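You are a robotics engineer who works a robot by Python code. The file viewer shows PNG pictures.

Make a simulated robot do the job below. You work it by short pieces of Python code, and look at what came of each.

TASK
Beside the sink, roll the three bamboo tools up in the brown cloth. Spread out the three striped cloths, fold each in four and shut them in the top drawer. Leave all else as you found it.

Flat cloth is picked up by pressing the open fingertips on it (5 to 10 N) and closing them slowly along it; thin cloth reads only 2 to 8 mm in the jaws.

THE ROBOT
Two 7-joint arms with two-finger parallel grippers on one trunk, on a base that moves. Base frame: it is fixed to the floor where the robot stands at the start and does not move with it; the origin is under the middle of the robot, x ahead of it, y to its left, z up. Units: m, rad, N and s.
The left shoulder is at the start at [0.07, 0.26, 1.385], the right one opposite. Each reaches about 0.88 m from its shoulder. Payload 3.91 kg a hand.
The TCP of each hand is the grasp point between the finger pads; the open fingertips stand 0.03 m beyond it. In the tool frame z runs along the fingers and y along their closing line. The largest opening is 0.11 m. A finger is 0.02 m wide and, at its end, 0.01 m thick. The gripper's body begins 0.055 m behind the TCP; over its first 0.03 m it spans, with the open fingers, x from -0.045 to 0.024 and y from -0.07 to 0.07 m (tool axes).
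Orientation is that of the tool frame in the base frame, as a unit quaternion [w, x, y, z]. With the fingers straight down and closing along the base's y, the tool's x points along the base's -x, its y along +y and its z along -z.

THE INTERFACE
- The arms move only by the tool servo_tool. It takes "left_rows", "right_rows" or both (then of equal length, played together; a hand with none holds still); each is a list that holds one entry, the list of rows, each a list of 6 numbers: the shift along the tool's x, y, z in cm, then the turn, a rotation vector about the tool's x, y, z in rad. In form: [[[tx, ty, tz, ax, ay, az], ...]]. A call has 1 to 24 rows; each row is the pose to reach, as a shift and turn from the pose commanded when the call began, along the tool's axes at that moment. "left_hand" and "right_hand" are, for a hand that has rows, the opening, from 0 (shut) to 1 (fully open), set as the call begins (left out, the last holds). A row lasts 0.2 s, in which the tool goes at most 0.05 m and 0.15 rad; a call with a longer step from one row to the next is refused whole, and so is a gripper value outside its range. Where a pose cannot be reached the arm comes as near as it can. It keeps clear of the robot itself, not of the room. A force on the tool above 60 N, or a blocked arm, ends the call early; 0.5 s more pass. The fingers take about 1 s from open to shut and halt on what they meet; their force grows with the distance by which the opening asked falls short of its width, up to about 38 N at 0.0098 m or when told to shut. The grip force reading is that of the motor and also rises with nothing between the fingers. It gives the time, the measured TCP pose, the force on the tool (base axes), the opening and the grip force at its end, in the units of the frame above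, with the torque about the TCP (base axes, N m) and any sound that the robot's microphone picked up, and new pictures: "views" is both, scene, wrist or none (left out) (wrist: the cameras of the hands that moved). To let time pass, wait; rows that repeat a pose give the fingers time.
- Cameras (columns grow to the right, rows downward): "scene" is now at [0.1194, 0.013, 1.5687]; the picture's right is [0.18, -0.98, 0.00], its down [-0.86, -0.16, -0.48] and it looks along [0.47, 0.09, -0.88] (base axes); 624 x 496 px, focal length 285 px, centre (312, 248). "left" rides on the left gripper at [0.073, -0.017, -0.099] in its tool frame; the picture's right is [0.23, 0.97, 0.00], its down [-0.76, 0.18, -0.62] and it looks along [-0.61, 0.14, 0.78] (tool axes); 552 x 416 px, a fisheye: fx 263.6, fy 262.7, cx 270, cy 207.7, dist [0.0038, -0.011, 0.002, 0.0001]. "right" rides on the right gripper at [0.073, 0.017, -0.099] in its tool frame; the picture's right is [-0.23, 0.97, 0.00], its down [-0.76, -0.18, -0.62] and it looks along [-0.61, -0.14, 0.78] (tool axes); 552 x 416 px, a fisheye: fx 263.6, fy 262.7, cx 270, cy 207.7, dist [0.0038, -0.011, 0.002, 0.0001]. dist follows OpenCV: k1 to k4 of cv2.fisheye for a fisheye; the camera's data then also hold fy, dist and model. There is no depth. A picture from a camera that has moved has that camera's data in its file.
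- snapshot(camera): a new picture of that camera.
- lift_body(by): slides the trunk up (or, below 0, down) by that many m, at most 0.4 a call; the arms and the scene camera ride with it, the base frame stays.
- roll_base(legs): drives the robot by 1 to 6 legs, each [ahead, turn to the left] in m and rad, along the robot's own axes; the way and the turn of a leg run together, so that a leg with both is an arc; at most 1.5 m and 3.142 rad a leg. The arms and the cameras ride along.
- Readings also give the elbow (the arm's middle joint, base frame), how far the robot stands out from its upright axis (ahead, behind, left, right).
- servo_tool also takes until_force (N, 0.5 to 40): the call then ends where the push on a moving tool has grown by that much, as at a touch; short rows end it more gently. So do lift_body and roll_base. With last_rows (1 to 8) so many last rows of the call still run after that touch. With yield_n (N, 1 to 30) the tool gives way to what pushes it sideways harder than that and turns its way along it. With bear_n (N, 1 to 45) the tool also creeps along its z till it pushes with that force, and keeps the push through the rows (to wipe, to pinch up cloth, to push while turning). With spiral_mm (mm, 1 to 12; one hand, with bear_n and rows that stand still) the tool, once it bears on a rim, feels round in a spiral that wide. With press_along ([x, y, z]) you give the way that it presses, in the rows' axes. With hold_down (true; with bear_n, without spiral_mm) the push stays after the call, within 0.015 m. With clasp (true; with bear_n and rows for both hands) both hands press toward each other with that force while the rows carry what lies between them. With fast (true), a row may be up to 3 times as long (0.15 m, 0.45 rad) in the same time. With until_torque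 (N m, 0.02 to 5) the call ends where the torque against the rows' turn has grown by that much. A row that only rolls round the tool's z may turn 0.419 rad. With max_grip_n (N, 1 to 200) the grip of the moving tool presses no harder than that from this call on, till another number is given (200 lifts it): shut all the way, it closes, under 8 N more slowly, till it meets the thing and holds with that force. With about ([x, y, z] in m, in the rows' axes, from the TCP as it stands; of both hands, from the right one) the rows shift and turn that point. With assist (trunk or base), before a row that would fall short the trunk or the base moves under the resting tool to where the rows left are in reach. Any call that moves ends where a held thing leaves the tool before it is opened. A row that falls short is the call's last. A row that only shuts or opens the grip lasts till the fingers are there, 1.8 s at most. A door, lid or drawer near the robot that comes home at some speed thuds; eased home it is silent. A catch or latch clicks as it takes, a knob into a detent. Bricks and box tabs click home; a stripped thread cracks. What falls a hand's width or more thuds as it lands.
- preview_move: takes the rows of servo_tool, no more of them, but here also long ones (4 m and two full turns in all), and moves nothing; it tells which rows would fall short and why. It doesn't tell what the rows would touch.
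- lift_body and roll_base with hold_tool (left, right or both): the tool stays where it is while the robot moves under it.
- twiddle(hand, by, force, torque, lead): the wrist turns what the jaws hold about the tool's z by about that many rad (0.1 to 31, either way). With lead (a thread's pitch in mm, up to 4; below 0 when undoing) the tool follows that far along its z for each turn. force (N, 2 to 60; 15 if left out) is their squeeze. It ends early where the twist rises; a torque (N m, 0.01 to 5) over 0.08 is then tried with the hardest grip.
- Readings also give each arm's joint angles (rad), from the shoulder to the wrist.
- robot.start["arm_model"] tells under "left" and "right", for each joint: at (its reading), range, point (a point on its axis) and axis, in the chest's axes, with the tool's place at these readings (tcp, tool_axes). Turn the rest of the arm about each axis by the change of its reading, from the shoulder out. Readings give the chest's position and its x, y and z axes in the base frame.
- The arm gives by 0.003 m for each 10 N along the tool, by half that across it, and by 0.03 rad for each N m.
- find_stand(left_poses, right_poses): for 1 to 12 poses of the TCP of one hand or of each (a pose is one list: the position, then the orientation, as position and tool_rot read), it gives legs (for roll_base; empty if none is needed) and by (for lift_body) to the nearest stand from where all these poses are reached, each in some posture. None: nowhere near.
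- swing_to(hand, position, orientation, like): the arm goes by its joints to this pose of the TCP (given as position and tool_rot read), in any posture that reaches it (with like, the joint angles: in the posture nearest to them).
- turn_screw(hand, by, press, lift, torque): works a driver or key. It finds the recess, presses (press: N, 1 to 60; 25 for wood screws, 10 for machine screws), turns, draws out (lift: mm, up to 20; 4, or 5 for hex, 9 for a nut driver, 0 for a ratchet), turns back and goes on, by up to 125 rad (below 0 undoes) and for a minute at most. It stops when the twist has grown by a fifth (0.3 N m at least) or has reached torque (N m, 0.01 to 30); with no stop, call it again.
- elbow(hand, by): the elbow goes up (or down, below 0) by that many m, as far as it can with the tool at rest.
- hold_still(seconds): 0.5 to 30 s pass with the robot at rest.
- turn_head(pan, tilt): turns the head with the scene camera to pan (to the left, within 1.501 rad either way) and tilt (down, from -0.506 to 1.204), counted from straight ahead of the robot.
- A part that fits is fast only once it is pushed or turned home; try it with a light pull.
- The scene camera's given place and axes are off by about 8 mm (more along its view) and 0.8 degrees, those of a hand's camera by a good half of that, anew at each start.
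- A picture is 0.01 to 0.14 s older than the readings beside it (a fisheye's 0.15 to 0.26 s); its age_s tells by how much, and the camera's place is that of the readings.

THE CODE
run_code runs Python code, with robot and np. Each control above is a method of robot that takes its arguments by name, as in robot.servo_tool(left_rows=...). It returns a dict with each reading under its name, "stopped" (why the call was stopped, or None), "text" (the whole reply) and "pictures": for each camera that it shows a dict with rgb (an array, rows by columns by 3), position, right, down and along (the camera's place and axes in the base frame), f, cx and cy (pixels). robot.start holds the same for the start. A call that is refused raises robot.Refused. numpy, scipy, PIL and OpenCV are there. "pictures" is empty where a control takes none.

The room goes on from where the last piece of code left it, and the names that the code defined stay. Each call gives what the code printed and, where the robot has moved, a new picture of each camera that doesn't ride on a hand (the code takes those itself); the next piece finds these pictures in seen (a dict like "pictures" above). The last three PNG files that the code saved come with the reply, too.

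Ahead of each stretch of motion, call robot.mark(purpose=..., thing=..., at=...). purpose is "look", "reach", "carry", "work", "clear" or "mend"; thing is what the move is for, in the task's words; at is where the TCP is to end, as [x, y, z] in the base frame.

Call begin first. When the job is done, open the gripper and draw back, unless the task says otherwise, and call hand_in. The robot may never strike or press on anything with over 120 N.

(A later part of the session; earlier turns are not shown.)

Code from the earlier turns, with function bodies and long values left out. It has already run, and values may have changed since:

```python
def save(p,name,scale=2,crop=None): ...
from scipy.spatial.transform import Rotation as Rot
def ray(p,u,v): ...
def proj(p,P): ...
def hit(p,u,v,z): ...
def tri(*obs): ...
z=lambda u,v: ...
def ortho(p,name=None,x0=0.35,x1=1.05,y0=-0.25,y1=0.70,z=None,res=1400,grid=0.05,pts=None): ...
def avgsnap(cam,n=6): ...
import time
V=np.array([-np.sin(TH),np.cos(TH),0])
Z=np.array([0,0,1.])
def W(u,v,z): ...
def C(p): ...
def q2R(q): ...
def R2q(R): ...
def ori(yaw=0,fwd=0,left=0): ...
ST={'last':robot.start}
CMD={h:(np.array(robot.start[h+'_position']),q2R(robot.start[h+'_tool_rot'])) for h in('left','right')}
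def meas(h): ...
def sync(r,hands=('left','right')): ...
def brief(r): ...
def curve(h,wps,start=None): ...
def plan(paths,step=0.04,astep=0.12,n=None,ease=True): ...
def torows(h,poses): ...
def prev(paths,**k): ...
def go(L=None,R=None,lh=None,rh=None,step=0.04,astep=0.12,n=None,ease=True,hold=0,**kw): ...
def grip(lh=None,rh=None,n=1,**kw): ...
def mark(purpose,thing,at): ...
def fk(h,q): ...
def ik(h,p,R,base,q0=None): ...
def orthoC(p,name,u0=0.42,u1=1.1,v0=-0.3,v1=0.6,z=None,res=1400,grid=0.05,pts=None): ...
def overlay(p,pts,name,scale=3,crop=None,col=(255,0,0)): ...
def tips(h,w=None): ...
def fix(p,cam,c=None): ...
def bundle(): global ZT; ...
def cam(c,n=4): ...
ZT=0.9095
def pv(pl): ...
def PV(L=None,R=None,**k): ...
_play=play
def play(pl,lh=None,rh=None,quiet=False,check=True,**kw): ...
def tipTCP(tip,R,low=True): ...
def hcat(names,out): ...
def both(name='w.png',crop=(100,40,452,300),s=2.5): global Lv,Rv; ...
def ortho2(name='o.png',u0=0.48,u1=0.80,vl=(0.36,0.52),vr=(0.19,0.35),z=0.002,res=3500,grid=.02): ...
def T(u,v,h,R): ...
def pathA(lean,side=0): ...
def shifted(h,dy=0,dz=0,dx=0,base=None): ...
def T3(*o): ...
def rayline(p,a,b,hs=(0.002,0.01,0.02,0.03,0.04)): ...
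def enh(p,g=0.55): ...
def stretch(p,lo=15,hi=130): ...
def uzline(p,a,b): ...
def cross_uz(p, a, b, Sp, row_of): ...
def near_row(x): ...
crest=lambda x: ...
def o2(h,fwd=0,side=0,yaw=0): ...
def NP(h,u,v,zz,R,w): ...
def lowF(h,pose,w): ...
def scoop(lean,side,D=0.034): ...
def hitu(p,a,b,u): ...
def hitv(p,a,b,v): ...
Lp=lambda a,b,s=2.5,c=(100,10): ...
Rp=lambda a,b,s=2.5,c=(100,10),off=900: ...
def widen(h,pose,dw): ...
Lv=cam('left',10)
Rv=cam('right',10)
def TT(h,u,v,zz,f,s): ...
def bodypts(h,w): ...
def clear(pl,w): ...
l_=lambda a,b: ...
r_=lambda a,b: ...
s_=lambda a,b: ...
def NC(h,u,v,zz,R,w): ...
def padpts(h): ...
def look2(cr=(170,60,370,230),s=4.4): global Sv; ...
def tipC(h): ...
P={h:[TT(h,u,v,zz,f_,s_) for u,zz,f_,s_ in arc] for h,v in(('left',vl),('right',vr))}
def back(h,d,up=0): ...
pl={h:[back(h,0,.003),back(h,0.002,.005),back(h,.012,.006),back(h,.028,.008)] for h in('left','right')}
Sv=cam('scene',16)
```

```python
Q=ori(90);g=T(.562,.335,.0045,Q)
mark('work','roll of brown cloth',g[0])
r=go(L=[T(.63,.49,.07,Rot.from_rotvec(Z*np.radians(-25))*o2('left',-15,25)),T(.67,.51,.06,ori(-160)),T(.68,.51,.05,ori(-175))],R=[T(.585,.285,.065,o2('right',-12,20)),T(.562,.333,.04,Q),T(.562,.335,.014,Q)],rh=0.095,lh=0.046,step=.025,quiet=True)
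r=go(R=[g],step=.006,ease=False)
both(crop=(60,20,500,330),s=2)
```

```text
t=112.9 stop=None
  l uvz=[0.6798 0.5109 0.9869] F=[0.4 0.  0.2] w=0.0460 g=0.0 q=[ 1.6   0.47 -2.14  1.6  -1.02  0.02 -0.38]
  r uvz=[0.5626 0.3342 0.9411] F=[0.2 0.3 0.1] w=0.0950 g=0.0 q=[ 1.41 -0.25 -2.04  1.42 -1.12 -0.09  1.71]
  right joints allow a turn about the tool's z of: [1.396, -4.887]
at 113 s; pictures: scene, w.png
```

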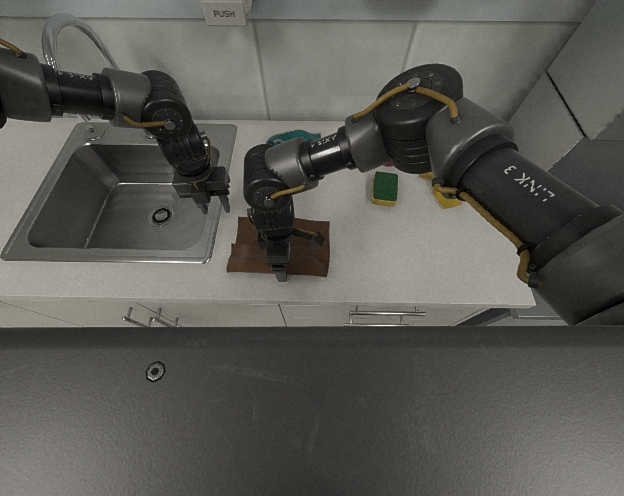

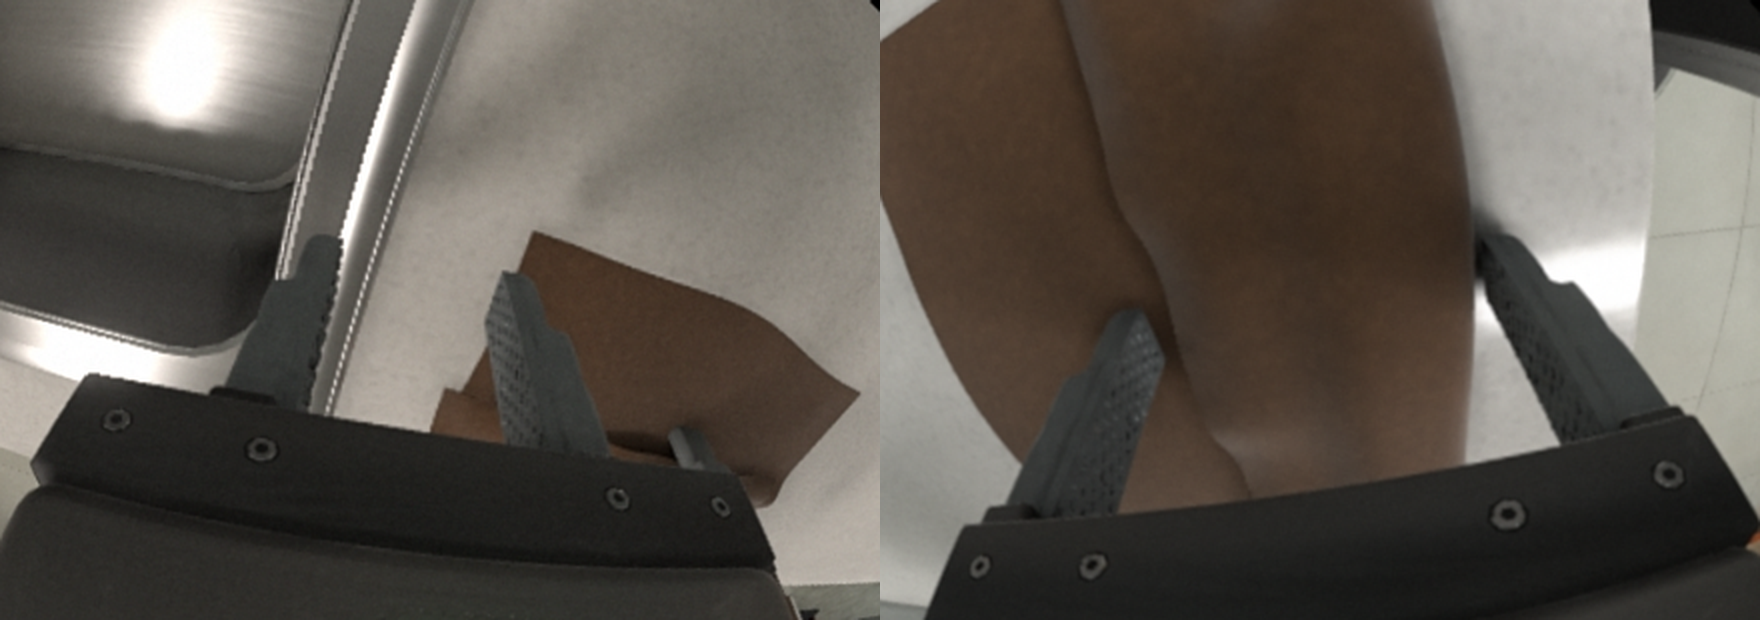

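```python
_play0=_play
def _play(pl,lh=None,rh=None,quiet=False,**kw):
    r=_play0(pl,lh,rh,quiet,**kw)
    for h in('left','right'):
        if np.linalg.norm(r[h+'_contact_force'])<1.5 and np.linalg.norm(meas(h)[0]-CMD[h][0])>0.0012: CMD[h]=(meas(h)[0],CMD[h][1])
        if (meas(h)[1].inv()*CMD[h][1]).magnitude()>0.012 and np.linalg.norm(r[h+'_contact_force'])<1.5: CMD[h]=(CMD[h][0],meas(h)[1])
    return r
for h in('left','right'): print(np.round((meas(h)[1].inv()*CMD[h][1]).as_rotvec(),4)); CMD[h]=meas(h)
rows=[T(u,.335,.0048,Q) for u in np.r_[.5626,.5626,np.linspace(.562,.545,13)]]
r=play({'right':rows},rh=0,max_grip_n=7.5)
both(crop=(60,20,500,330),s=2)
```

```text
[-0.0022  0.0018  0.0061]
[-0.0015  0.0013 -0.0014]
t=116.5 stop=None
  l uvz=[0.6798 0.5109 0.9869] F=[ 0.3 -0.2  0.3] w=0.0460 g=0.2 q=[ 1.6   0.47 -2.14  1.6  -1.02  0.02 -0.38]
  r uvz=[0.5451 0.3352 0.9443] F=[-0.3 -0.2  0.8] w=0.0448 g=3.6 q=[ 1.41 -0.26 -2.02  1.47 -1.15 -0.11  1.76]
  right joints allow a turn about the tool's z of: [1.396, -4.887]
at 117 s; pictures: scene, w.png
```

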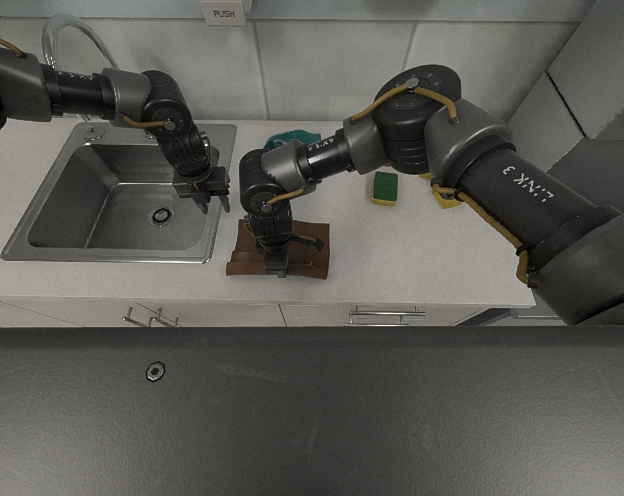

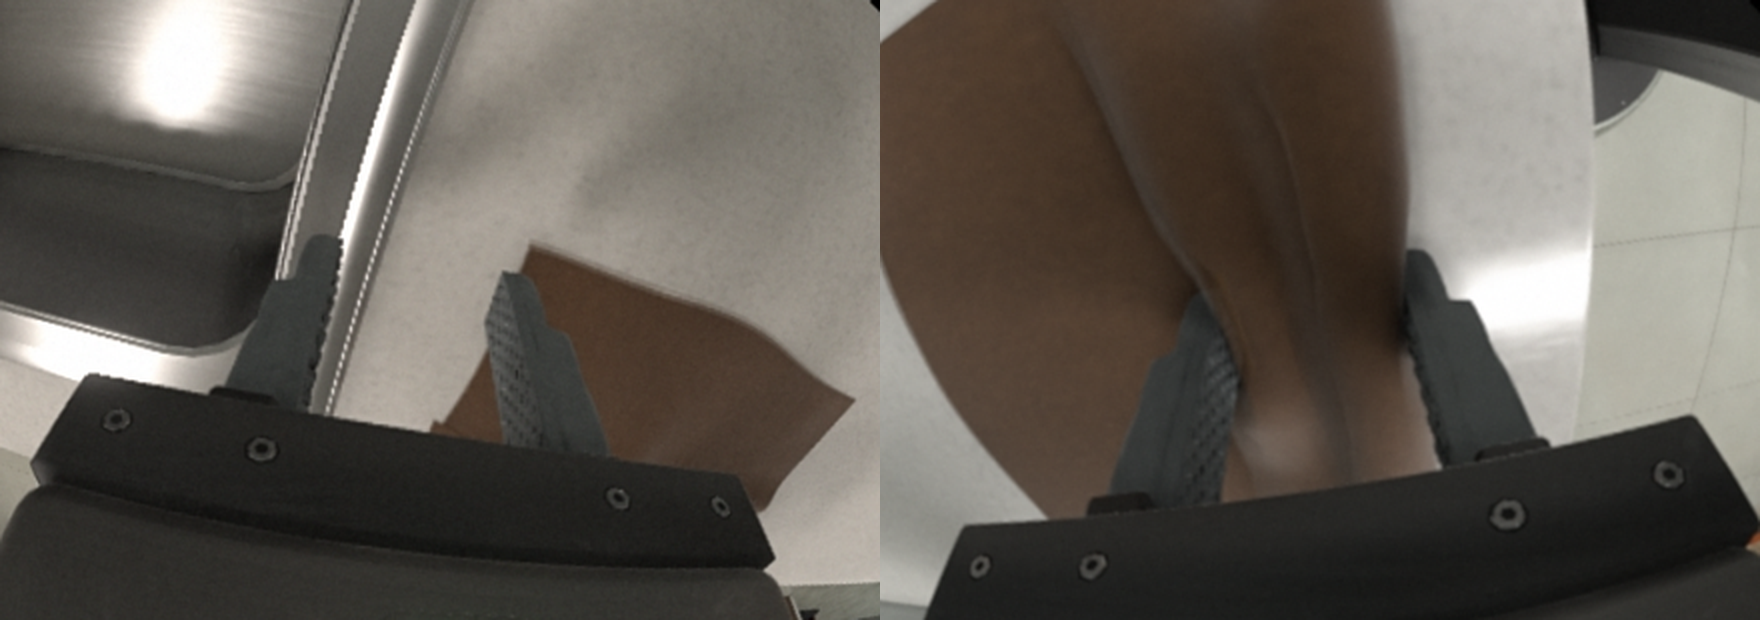

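```python
r=robot.hold_still(seconds=0.5);ST['last']=r;brief(r)
both(crop=(60,0,500,330),s=2)
Sv=cam('scene',16);orthoC(stretch(Sv,15,130),'o.png',u0=0.48,u1=0.74,v0=0.18,v1=0.52,res=3500,z=ZT+.002,grid=.02)
```

```text
t=119.4 stop=None
  l uvz=[0.6798 0.5109 0.987 ] F=[0.  0.  0.1] w=0.0460 g=0.0 q=[ 1.6   0.47 -2.14  1.6  -1.02  0.02 -0.38]
  r uvz=[0.5455 0.3354 0.9439] F=[0.1 0.3 0.5] w=0.0448 g=6.5 q=[ 1.41 -0.26 -2.02  1.46 -1.15 -0.11  1.76]
at 120 s; pictures: scene, w.png, o.png
```

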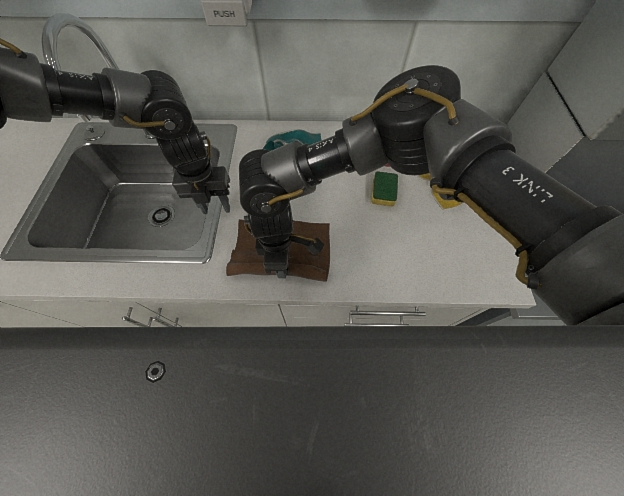

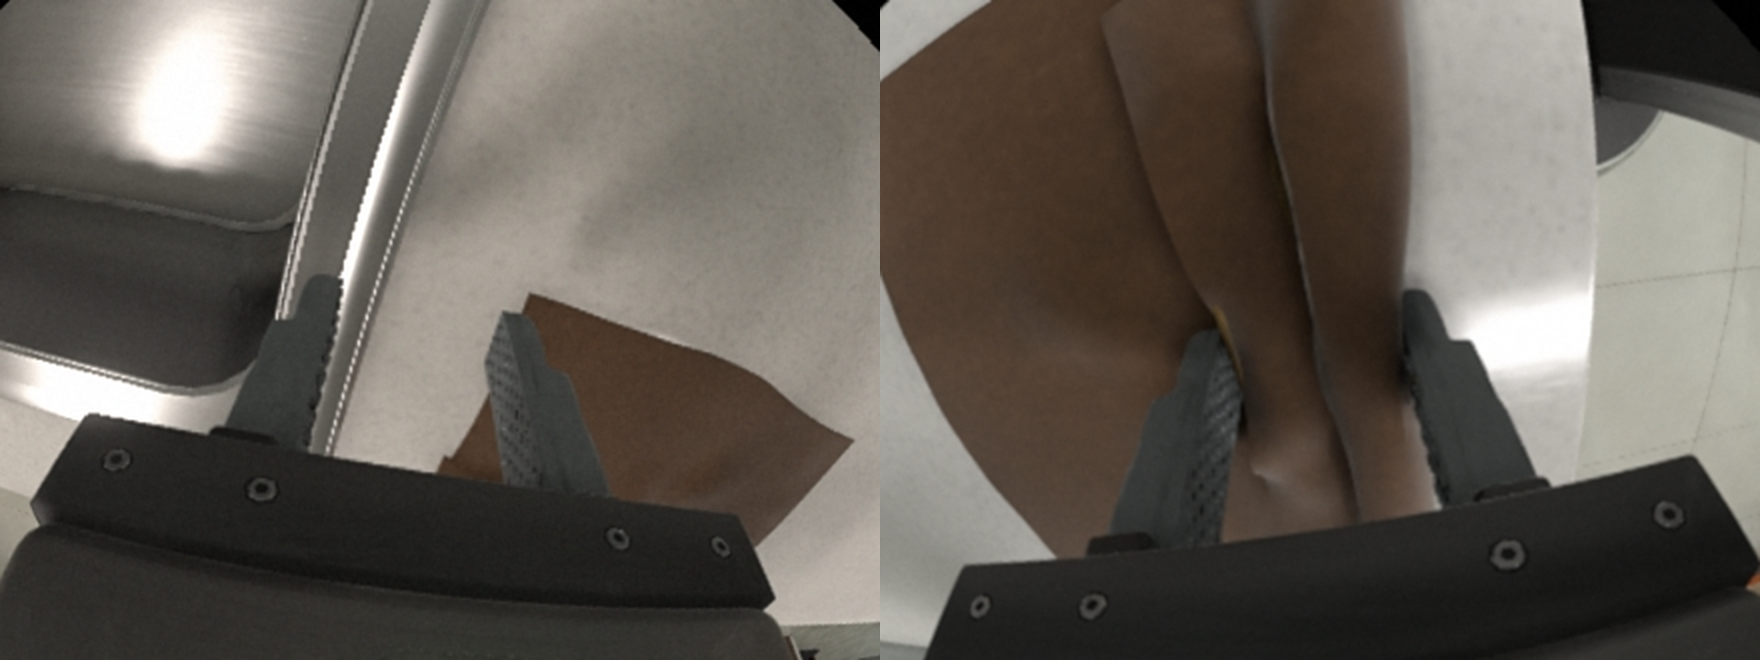

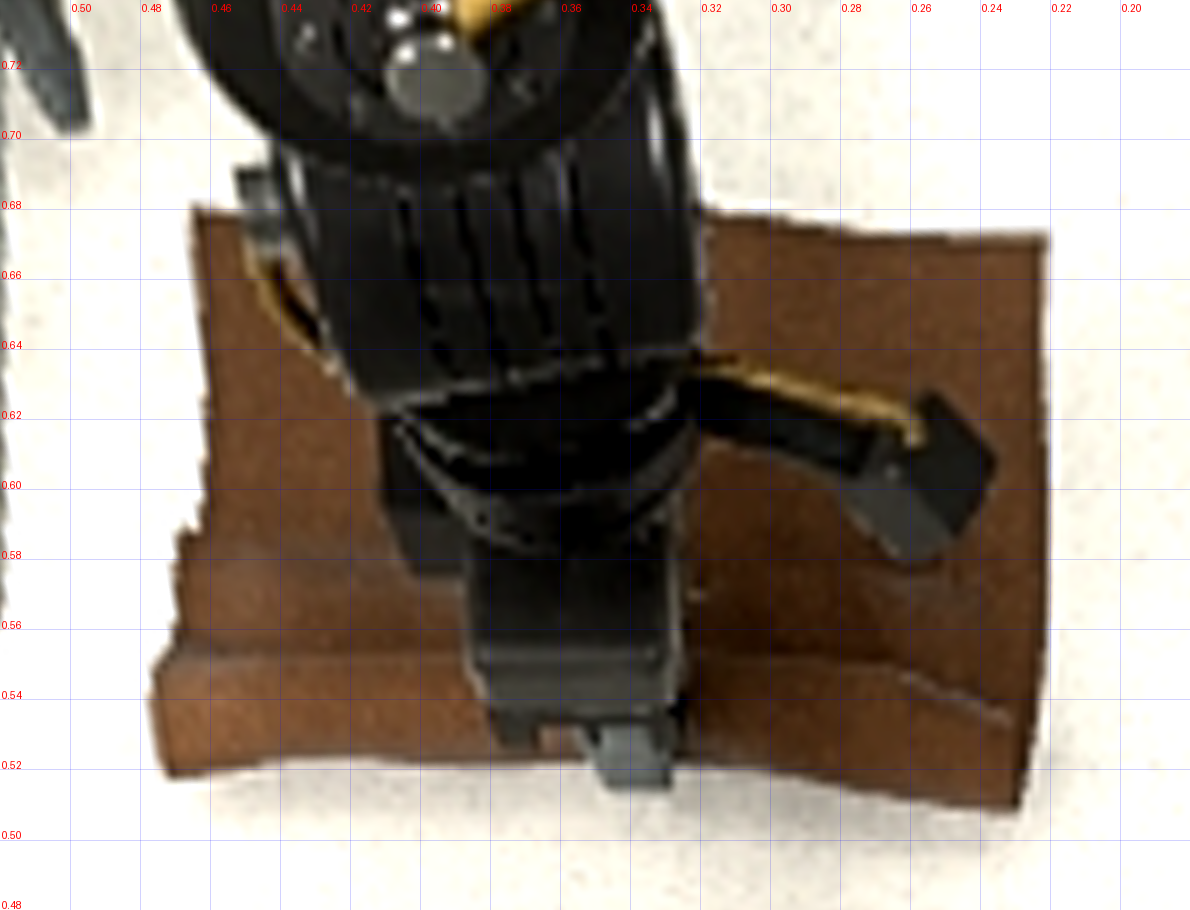

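```python
mark('clear','roll of brown cloth',T(.5455,.335,.045,Q)[0])
r=play({'right':[T(.5455,.335,.005,Q),T(.5455,.335,.012,Q),T(.546,.335,.03,Q),T(.548,.333,.048,Q)]},rh=0.056,max_grip_n=200,quiet=True)
QL,QR=ori(-180),ori(180)
gl=T(.675,.437,.012,QL);gr=T(.668,.25,.012,QR)
mark('reach','far edge of the brown cloth',gr[0])
r=go(L=[T(.68,.51,.05,ori(-177)),T(.676,.45,.035,QL),gl],R=[T(.62,.27,.055,ori(140)),T(.664,.25,.035,QR),gr],rh=0.046,step=.03,astep=.13)
both(crop=(60,0,500,330),s=2)
def orthoH(name='o.png',**k):
    orthoC(Lv,'ol.png',pts=[C(p) for p in tips('left')],**k['L']);orthoC(Rv,'or.png',pts=[C(p) for p in tips('right')],**k['R']);hcat(['ol.png','or.png'],name)
ortho2(u0=0.52,u1=0.72,vl=(0.36,0.50),vr=(0.19,0.33),res=4500,grid=.01)
```

```text
t=124.9 stop=None
  l uvz=[0.6742 0.437  0.9515] F=[ 0.2 -0.2  0. ] w=0.0460 g=0.0 q=[ 1.51  0.3  -2.12  1.52 -1.   -0.03 -0.37]
  r uvz=[0.6681 0.2509 0.9513] F=[ 0.2 -0.   0.2] w=0.0456 g=0.0 q=[ 1.54 -0.12 -2.23  1.31 -0.92  0.13 -0.07]
  left joints allow a turn about the tool's z of: [2.793, -3.491]
  right joints allow a turn about the tool's z of: [3.316, -3.142]
at 125 s; pictures: scene, w.png, o.png
```

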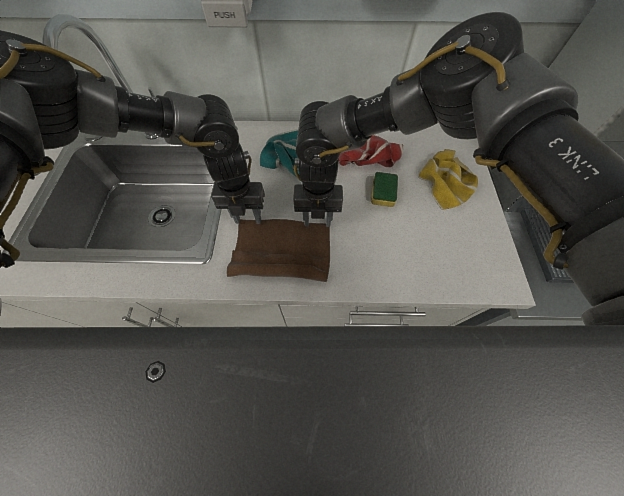

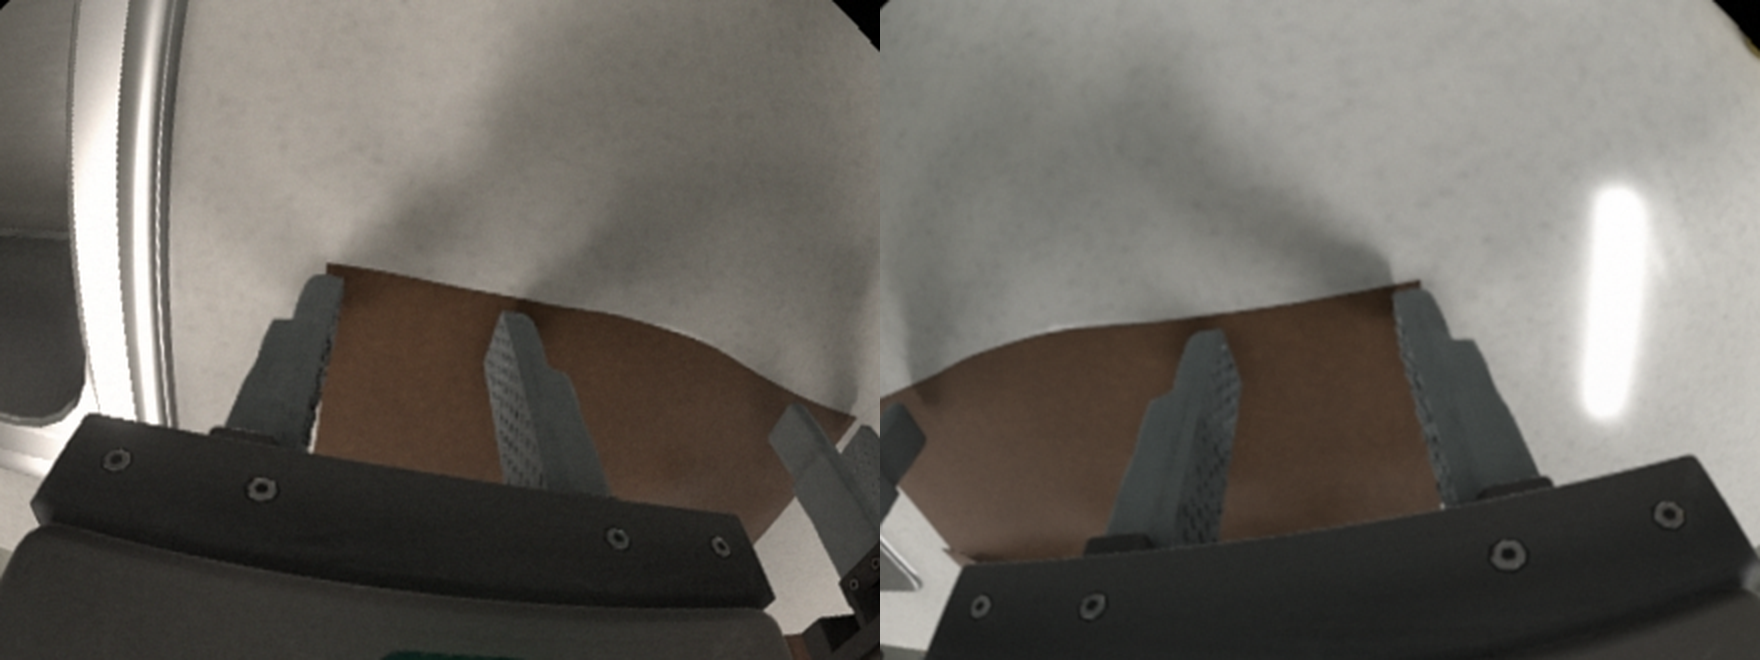

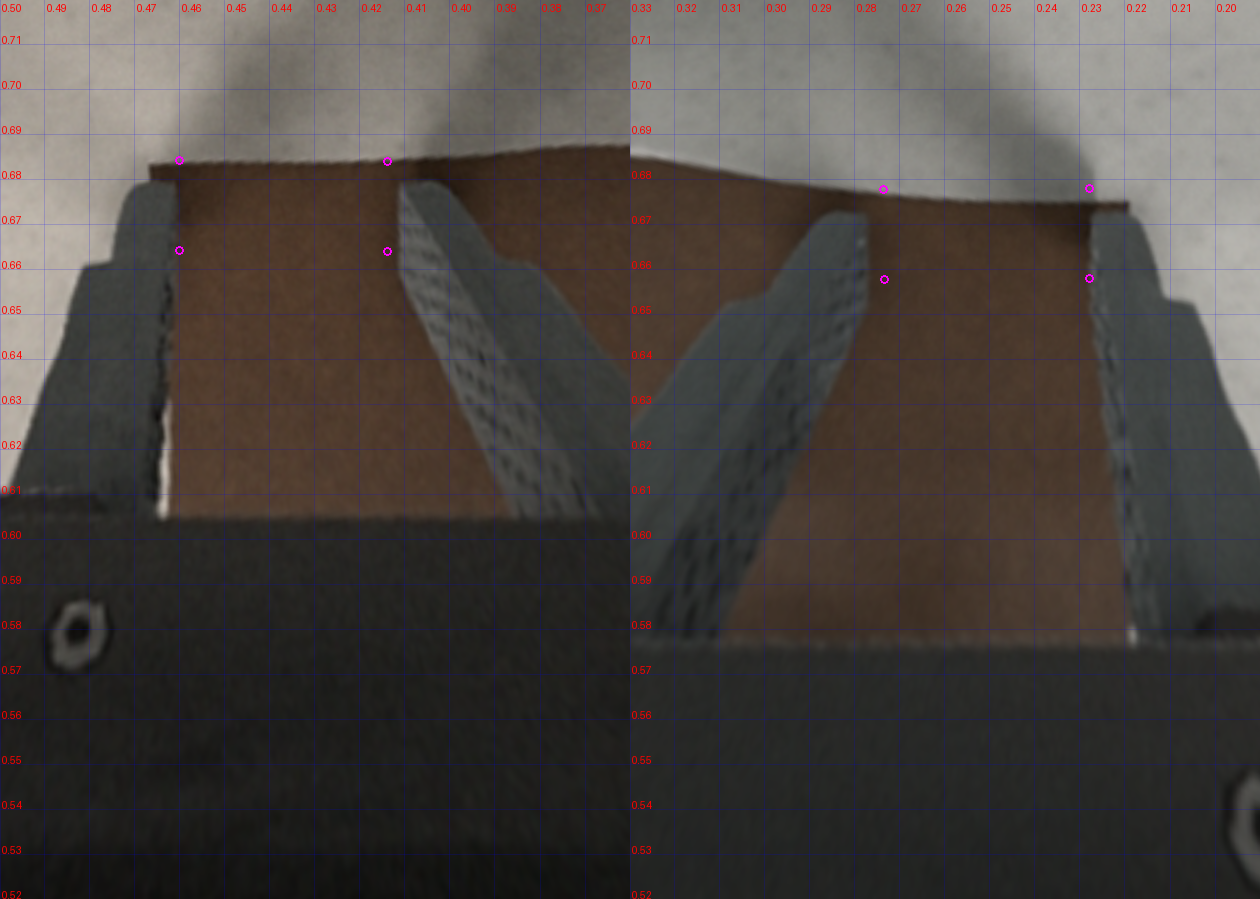

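```python
r=go([T(.680,.437,.006,QL),T(.680,.437,-.0008,QL)],[T(.672,.249,.006,QR),T(.672,.249,-.0005,QR)],step=.006,ease=False,hold=1)
ss=np.r_[0,np.linspace(.0015,.018,12),.018]
a,b=CMD['left'],CMD['right']
mark('work','far edge of the brown cloth',b[0]+V*.018)
r=play({'left':[(a[0]-V*s_,QL) for s_ in ss],'right':[(b[0]+V*s_,QR) for s_ in ss]},lh=0,rh=0,max_grip_n=7.5)
time.sleep(0.8)
both(crop=(130,40,430,260),s=3)
```

```text
t=125.9 stop=None
  l uvz=[0.6798 0.4369 0.9418] F=[-0.1  0.1  5.9] w=0.0460 g=0.1 q=[ 1.5   0.29 -2.13  1.48 -0.99 -0.02 -0.39]
  r uvz=[0.6719 0.2491 0.9413] F=[-0.4 -0.5  5.7] w=0.0456 g=0.0 q=[ 1.5  -0.1  -2.2   1.27 -0.96  0.11 -0.12]
  left joints allow a turn about the tool's z of: [2.793, -3.665]
  right joints allow a turn about the tool's z of: [3.491, -3.142]
t=133.9 stop=None
  l uvz=[0.6797 0.4189 0.9417] F=[0.2 0.4 3.9] w=0.0000 g=0.8 q=[ 1.49  0.25 -2.11  1.46 -1.   -0.02 -0.37]
  r uvz=[0.6719 0.2665 0.9413] F=[ 0.6 -1.5  5.3] w=0.0019 g=20.5 q=[ 1.5  -0.15 -2.19  1.21 -0.98  0.13 -0.12]
  left joints allow a turn about the tool's z of: [2.793, -3.491]
  right joints allow a turn about the tool's z of: [3.491, -3.142]
at 134 s; pictures: scene, w.png
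```

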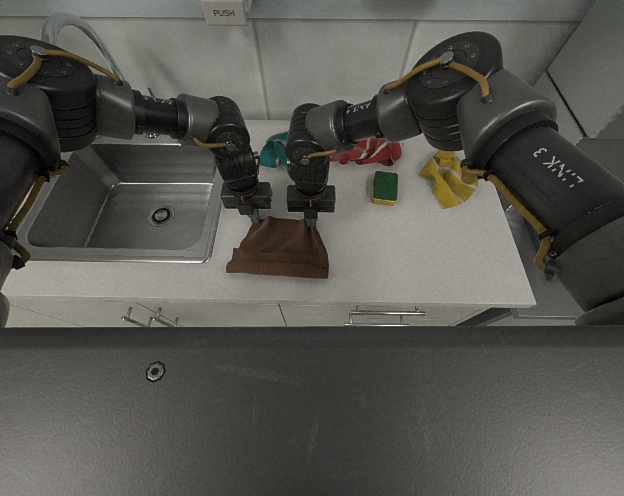

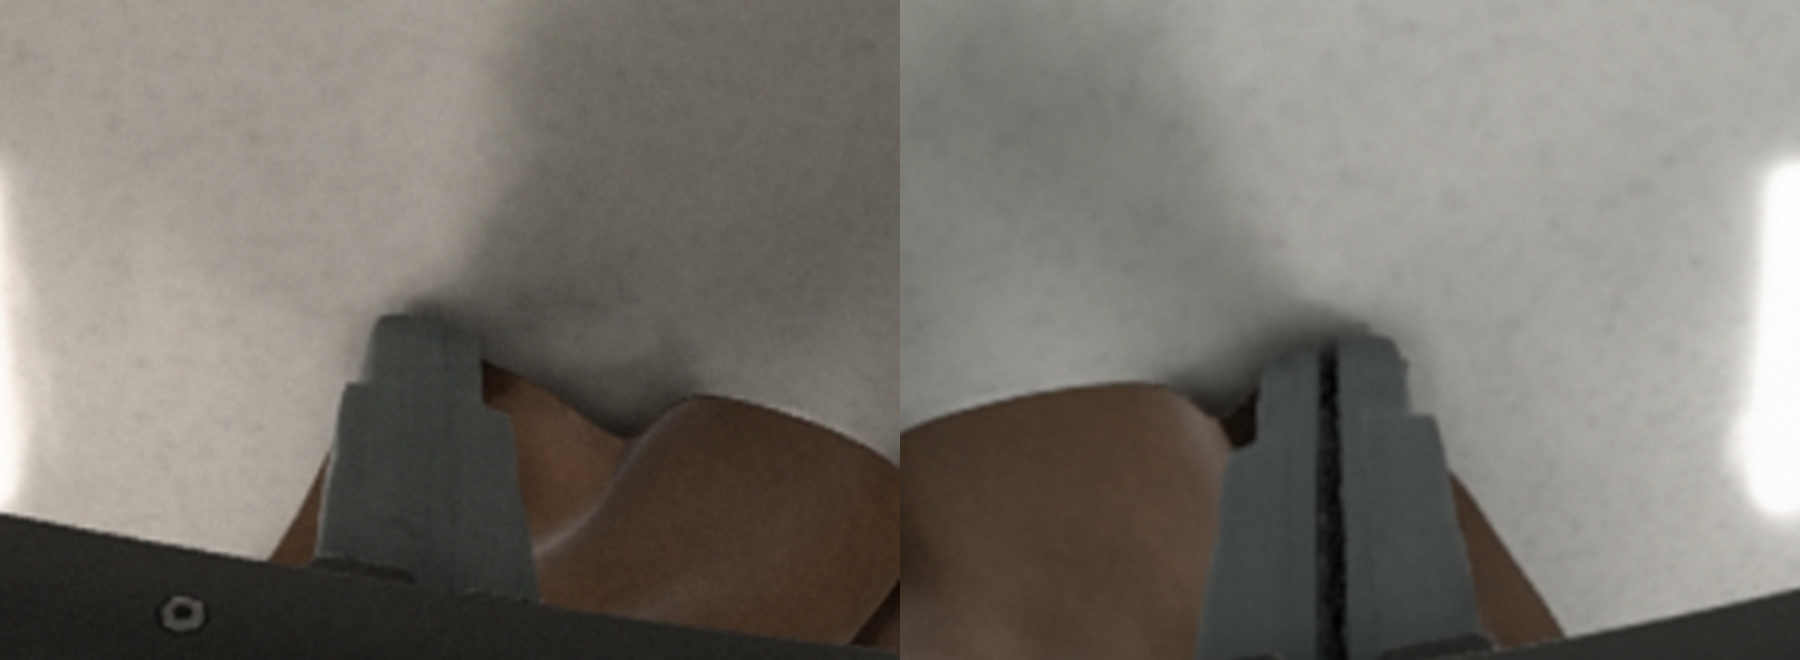

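```python
r=ST['last']
for h in('left','right'):
    print(h,'z axis',C(meas(h)[1].apply([0,0,1])),'y',C(meas(h)[1].apply([0,1,0])),'M',C(r[h+'_moment']),r[h+'_tool_rot'])
Sv=cam('scene',16);save(stretch(Sv,15,130),'s.png',10,(210,195,345,290))
```

```text
left z axis [ 0.004  -0.0003 -1.    ] y [-0.0009 -1.      0.0003] M [0.0886 0.0588 0.01  ] [0.0, 0.998, 0.066, 0.002]
right z axis [ 0.0015 -0.0081 -1.    ] y [-0.0029 -1.      0.0081] M [0.0331 0.0965 0.02  ] [0.004, 0.998, 0.065, 0.001]
at 134 s; pictures: s.png
```

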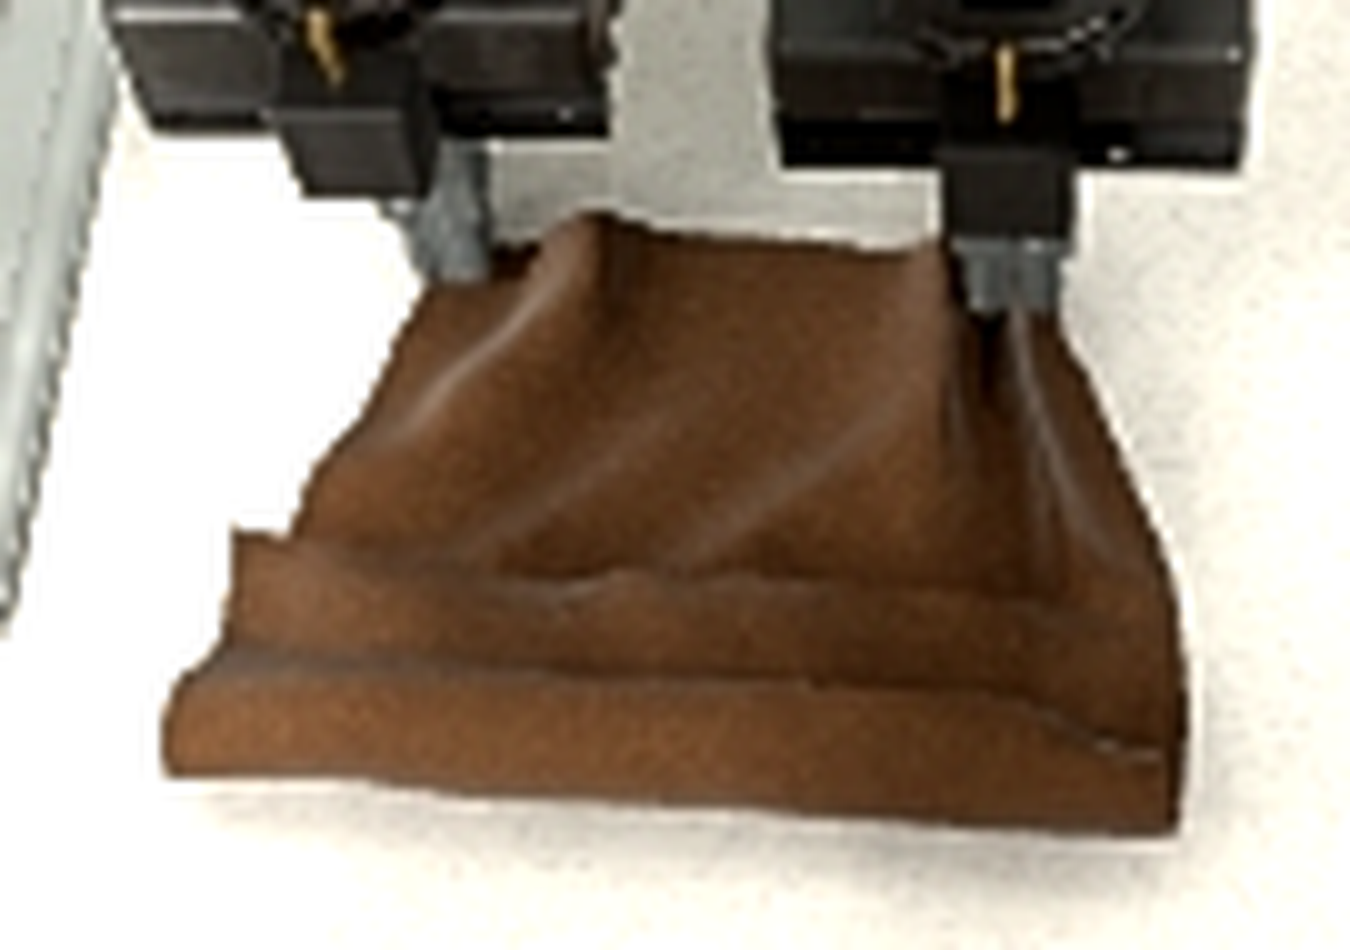

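```python
# ori(left=+) makes the +v finger rise
Qo=ori(-180,0,-0.7);Qi=ori(-180,0,0.6)
print(C(Qo.apply([0,-.025,0])),C(Qi.apply([0,-.025,0])))
mark('mend','far edge of the brown cloth',T(.681,.433,0,Qi)[0])
rows=[T(.680,v,zz,Qo) for v,zz in[(.421,.0002),(.426,.0002),(.431,.0003),(.433,.0003),(.433,.0003)]]+[T(.680,.433,-.0004,ori(-180)),T(.680,.433,-.0012,Qi),T(.680,.433,-.0012,Qi)]
r=play({'left':rows},lh=0.056,max_grip_n=200)
print(C(r['left_moment']))
both(crop=(130,40,430,260),s=3)
```

```text
[-0.      0.025  -0.0003] [-0.      0.025   0.0003]
t=135.6 stop=None
  l uvz=[0.6795 0.4311 0.9418] F=[ 0.  -1.2  5.4] w=0.0559 g=0.0 q=[ 1.5   0.27 -2.14  1.47 -0.98 -0.02 -0.37]
  r uvz=[0.6717 0.2671 0.9413] F=[0.5 0.1 5.3] w=0.0019 g=21.2 q=[ 1.49 -0.15 -2.19  1.21 -0.98  0.13 -0.12]
  left joints allow a turn about the tool's z of: [2.793, -3.491]
[0.0621 0.0119 0.02  ]
at 136 s; pictures: scene, w.png
```

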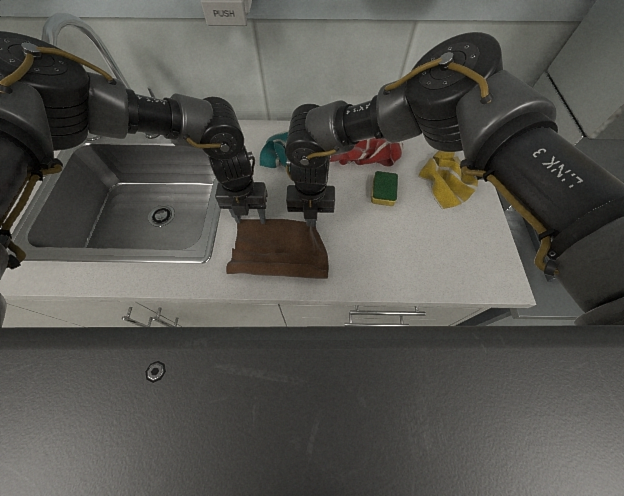

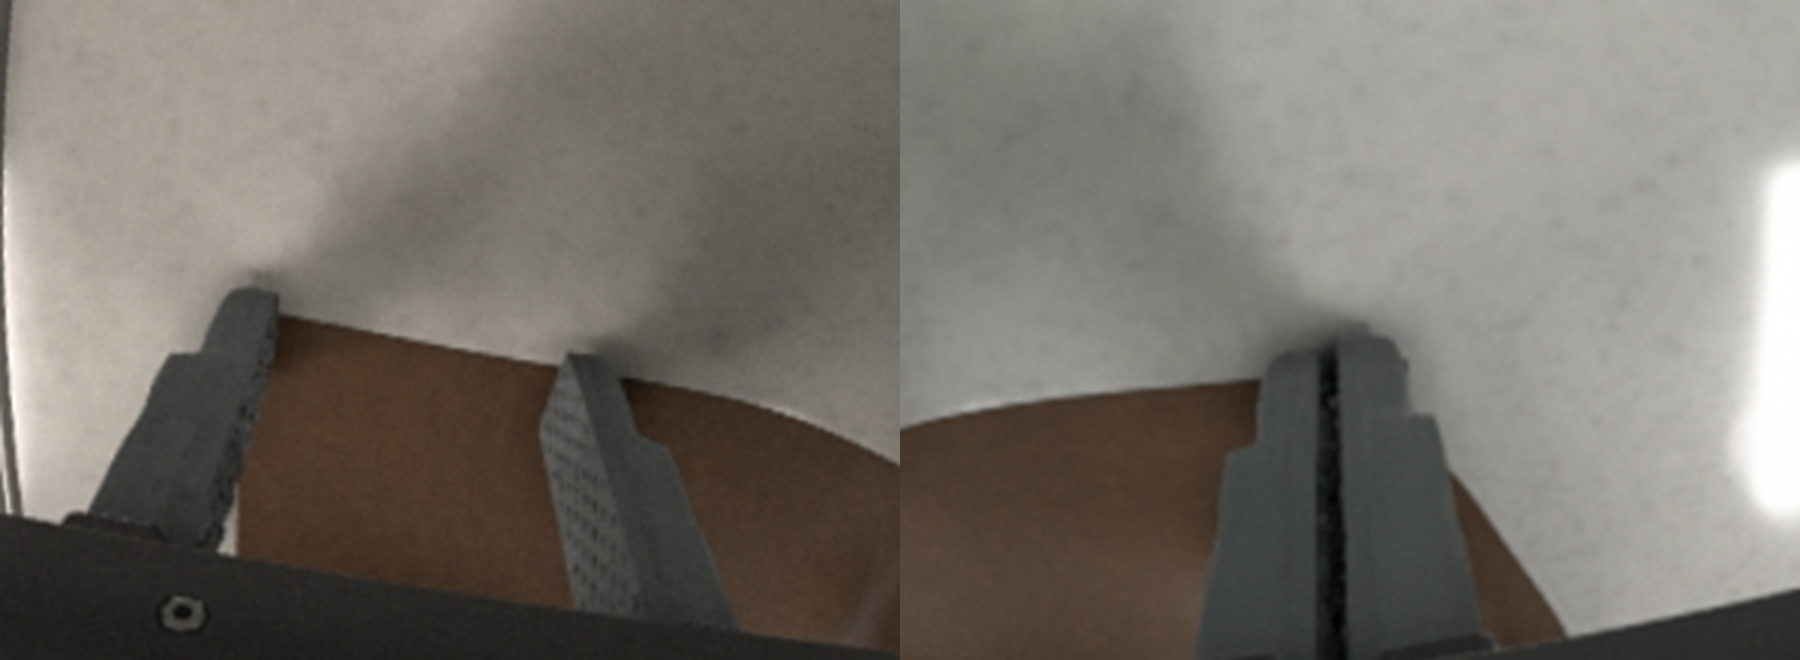

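```python
a=CMD['left'];ss=np.r_[0,0,np.linspace(.0013,.021,16)]
pl={'left':[(a[0]-V*s_-Z*.0004,a[1]) for s_ in ss]}
r=play(pl,lh=0,max_grip_n=7.5)
time.sleep(0.5)
both(crop=(130,40,430,260),s=3)
Sv=cam('scene',16);save(stretch(Sv,15,130),'s.png',10,(210,195,345,290))
```

```text
t=143.2 stop=None
  l uvz=[0.6796 0.4127 0.9417] F=[0.4 1.4 6.9] w=0.0019 g=20.8 q=[ 1.49  0.22 -2.13  1.45 -1.   -0.01 -0.35]
  r uvz=[0.6714 0.2676 0.9413] F=[0.2 0.9 4.6] w=0.0019 g=20.4 q=[ 1.49 -0.15 -2.19  1.21 -0.98  0.13 -0.12]
  left joints allow a turn about the tool's z of: [2.793, -3.491]
at 143 s; pictures: scene, w.png, s.png
```

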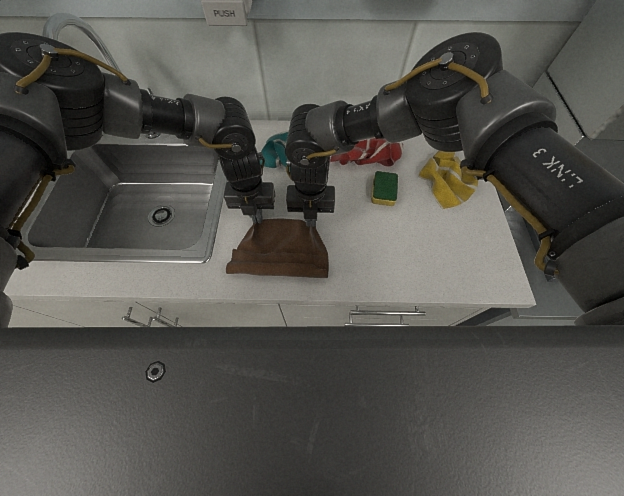

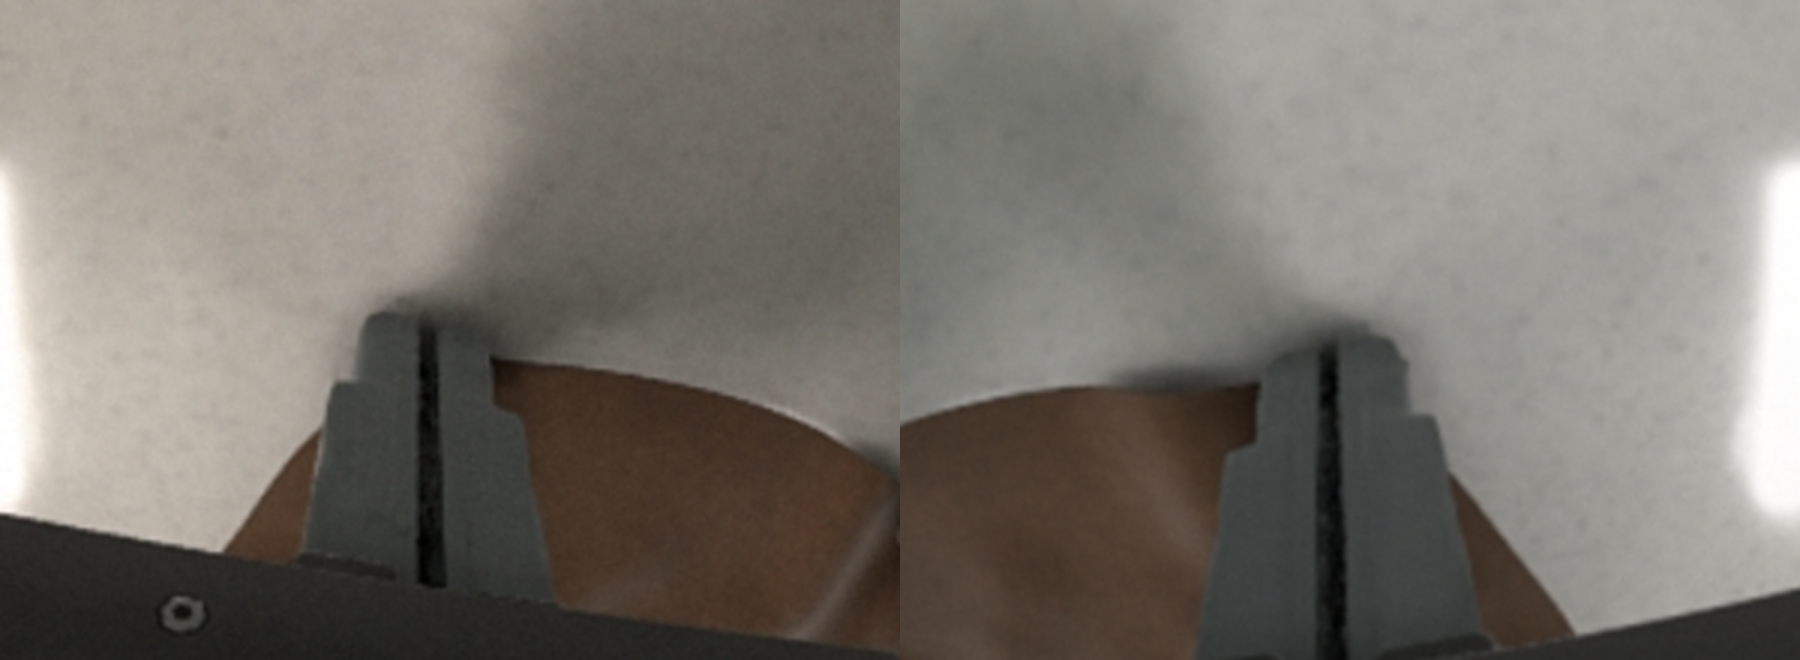

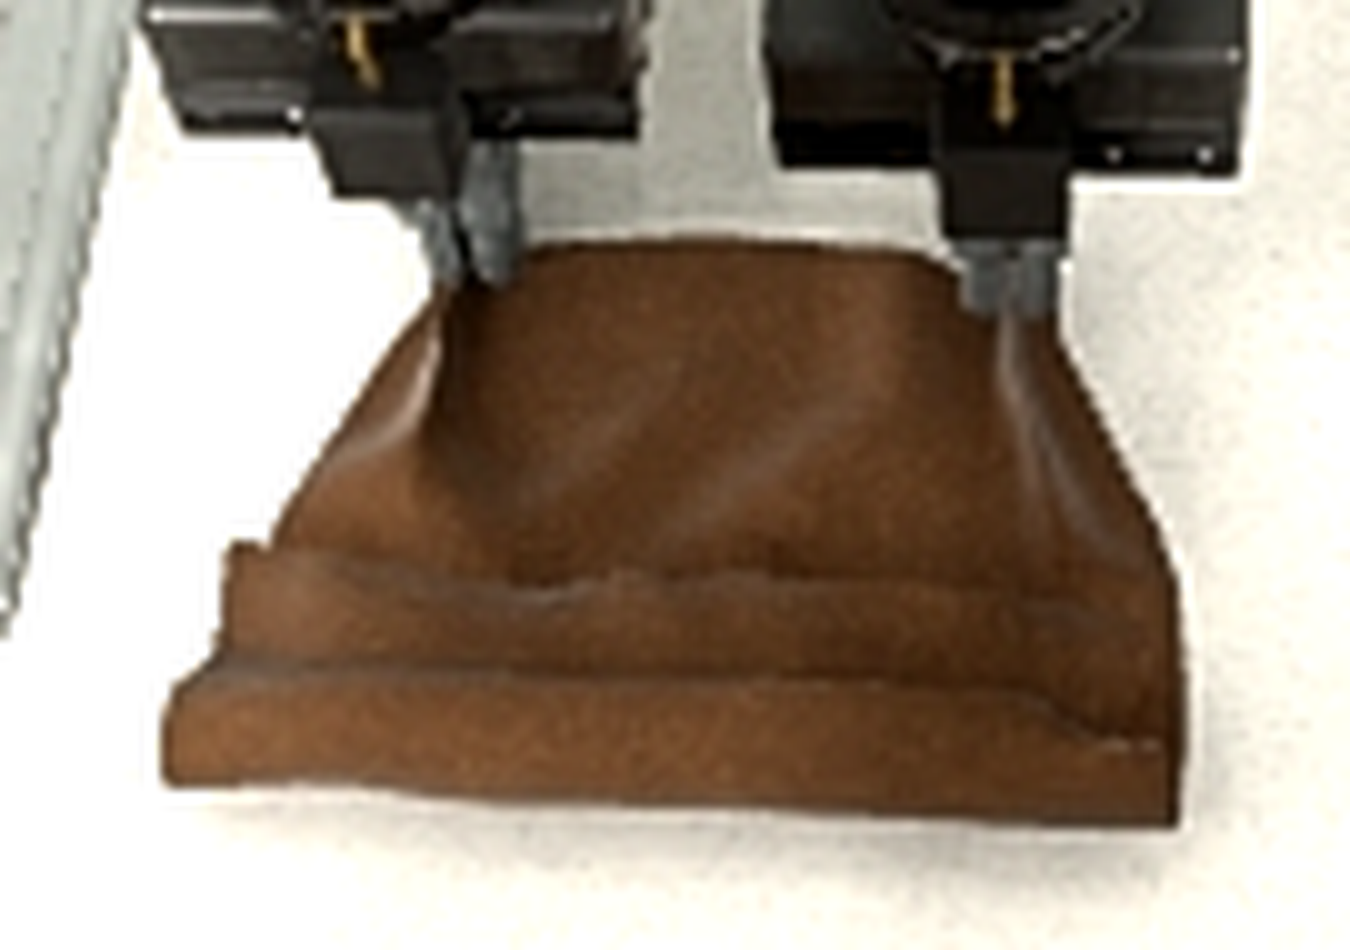

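```python
vl,vr=0.416,0.266
arc=[(.668,.030,5),(.638,.068,14),(.588,.086,22),(.540,.072,25),(.508,.040,22)]
P={'left':[T(u+.004,vl,zz,ori(-180,f_)) for u,zz,f_ in arc],'right':[T(u-.004,vr,zz,ori(180,f_)) for u,zz,f_ in arc]}
mark('work','roll the brown cloth round the bamboo tools',P['right'][-1][0])
r=play(plan(P,.018,.1),max_grip_n=25)
both(crop=(60,0,500,330),s=2)
Sv=cam('scene',16);save(stretch(Sv,15,130),'s.png',10,(210,215,345,310))
```

```text
Traceback (most recent call last):
  File "code75", line 6, in <module>
    r=play(plan(P,.018,.1),max_grip_n=25)
  File "code19", line 6, in play
    if 'every row is in reach' not in t: raise RuntimeError(t)
                                         ^^^^^^^^^^^^^^^^^^^^^
RuntimeError: left hand would fall short: row 12, 13, 14, 15 (row 12: the arm would meet the other arm; short by 0.012 m and 0.017 rad; another posture of the arm reaches the last pose; with assist the robot looks for a place from which the rows are in reach)
at 143 s; pictures: scene
```

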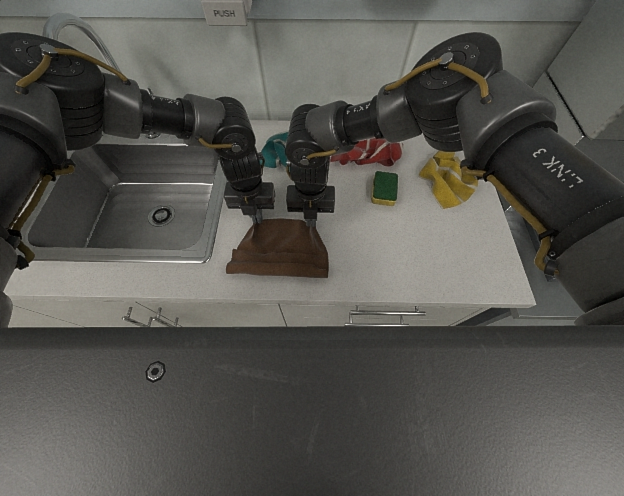

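```python
def arcP(arc): return {'left':[T(u+.004,vl,zz,ori(-180,f_,-s_)) for u,zz,f_,s_ in arc],'right':[T(u-.004,vr,zz,ori(180,f_,s_)) for u,zz,f_,s_ in arc]}
for end in[(22,10),(10,0),(5,0),(0,0),(15,5)]:
    arc=[(.668,.030,5,3),(.638,.068,14,7),(.588,.086,22,10),(.540,.072,22,10),(.508,.040,end[0],(10+end[1])/2),(.496,.004,*end)]
    print(end,pv(plan(arcP(arc),.018,.1))['text'][:200])
```

```text
(22, 10) every row is in reach
(10, 0) every row is in reach
(5, 0) every row is in reach
(0, 0) every row is in reach
(15, 5) every row is in reach
at 143 s; pictures: scene
```

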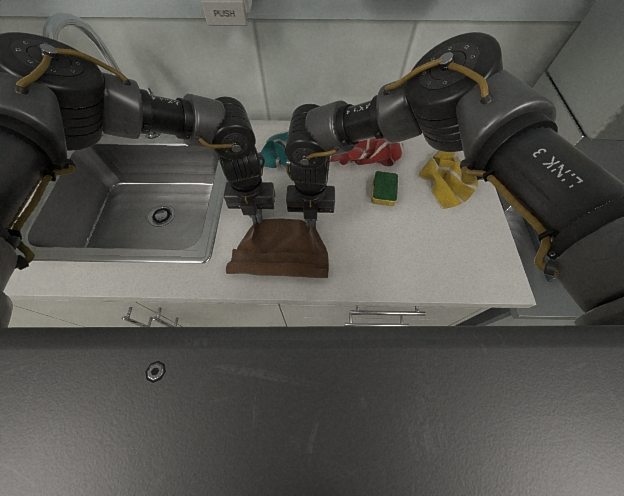

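```python
arc=[(.668,.030,5,3),(.638,.068,14,7),(.588,.086,22,10),(.540,.072,22,10),(.505,.038,20,8)]
P=arcP(arc)
mark('work','roll the brown cloth round the bamboo tools',P['right'][-1][0])
r=play(plan(P,.018,.1),max_grip_n=25)
both(crop=(60,0,500,330),s=2)
Sv=cam('scene',16);save(stretch(Sv,15,130),'s.png',10,(210,215,345,310))
```

```text
t=146.7 stop=None
  l uvz=[0.4987 0.4202 0.9758] F=[ 0.2 -0.1  0.1] w=0.0019 g=23.4 q=[ 1.46  0.31 -2.25  2.38 -1.1  -0.95  0.36]
  r uvz=[0.4913 0.2615 0.976 ] F=[0.3 0.2 0.2] w=0.0019 g=22.9 q=[ 1.53 -0.27 -2.22  2.12 -1.2  -0.69  0.84]
  left joints allow a turn about the tool's z of: [3.316, -2.618]
  right joints allow a turn about the tool's z of: [2.094, -3.84]
at 147 s; pictures: scene, w.png, s.png
```

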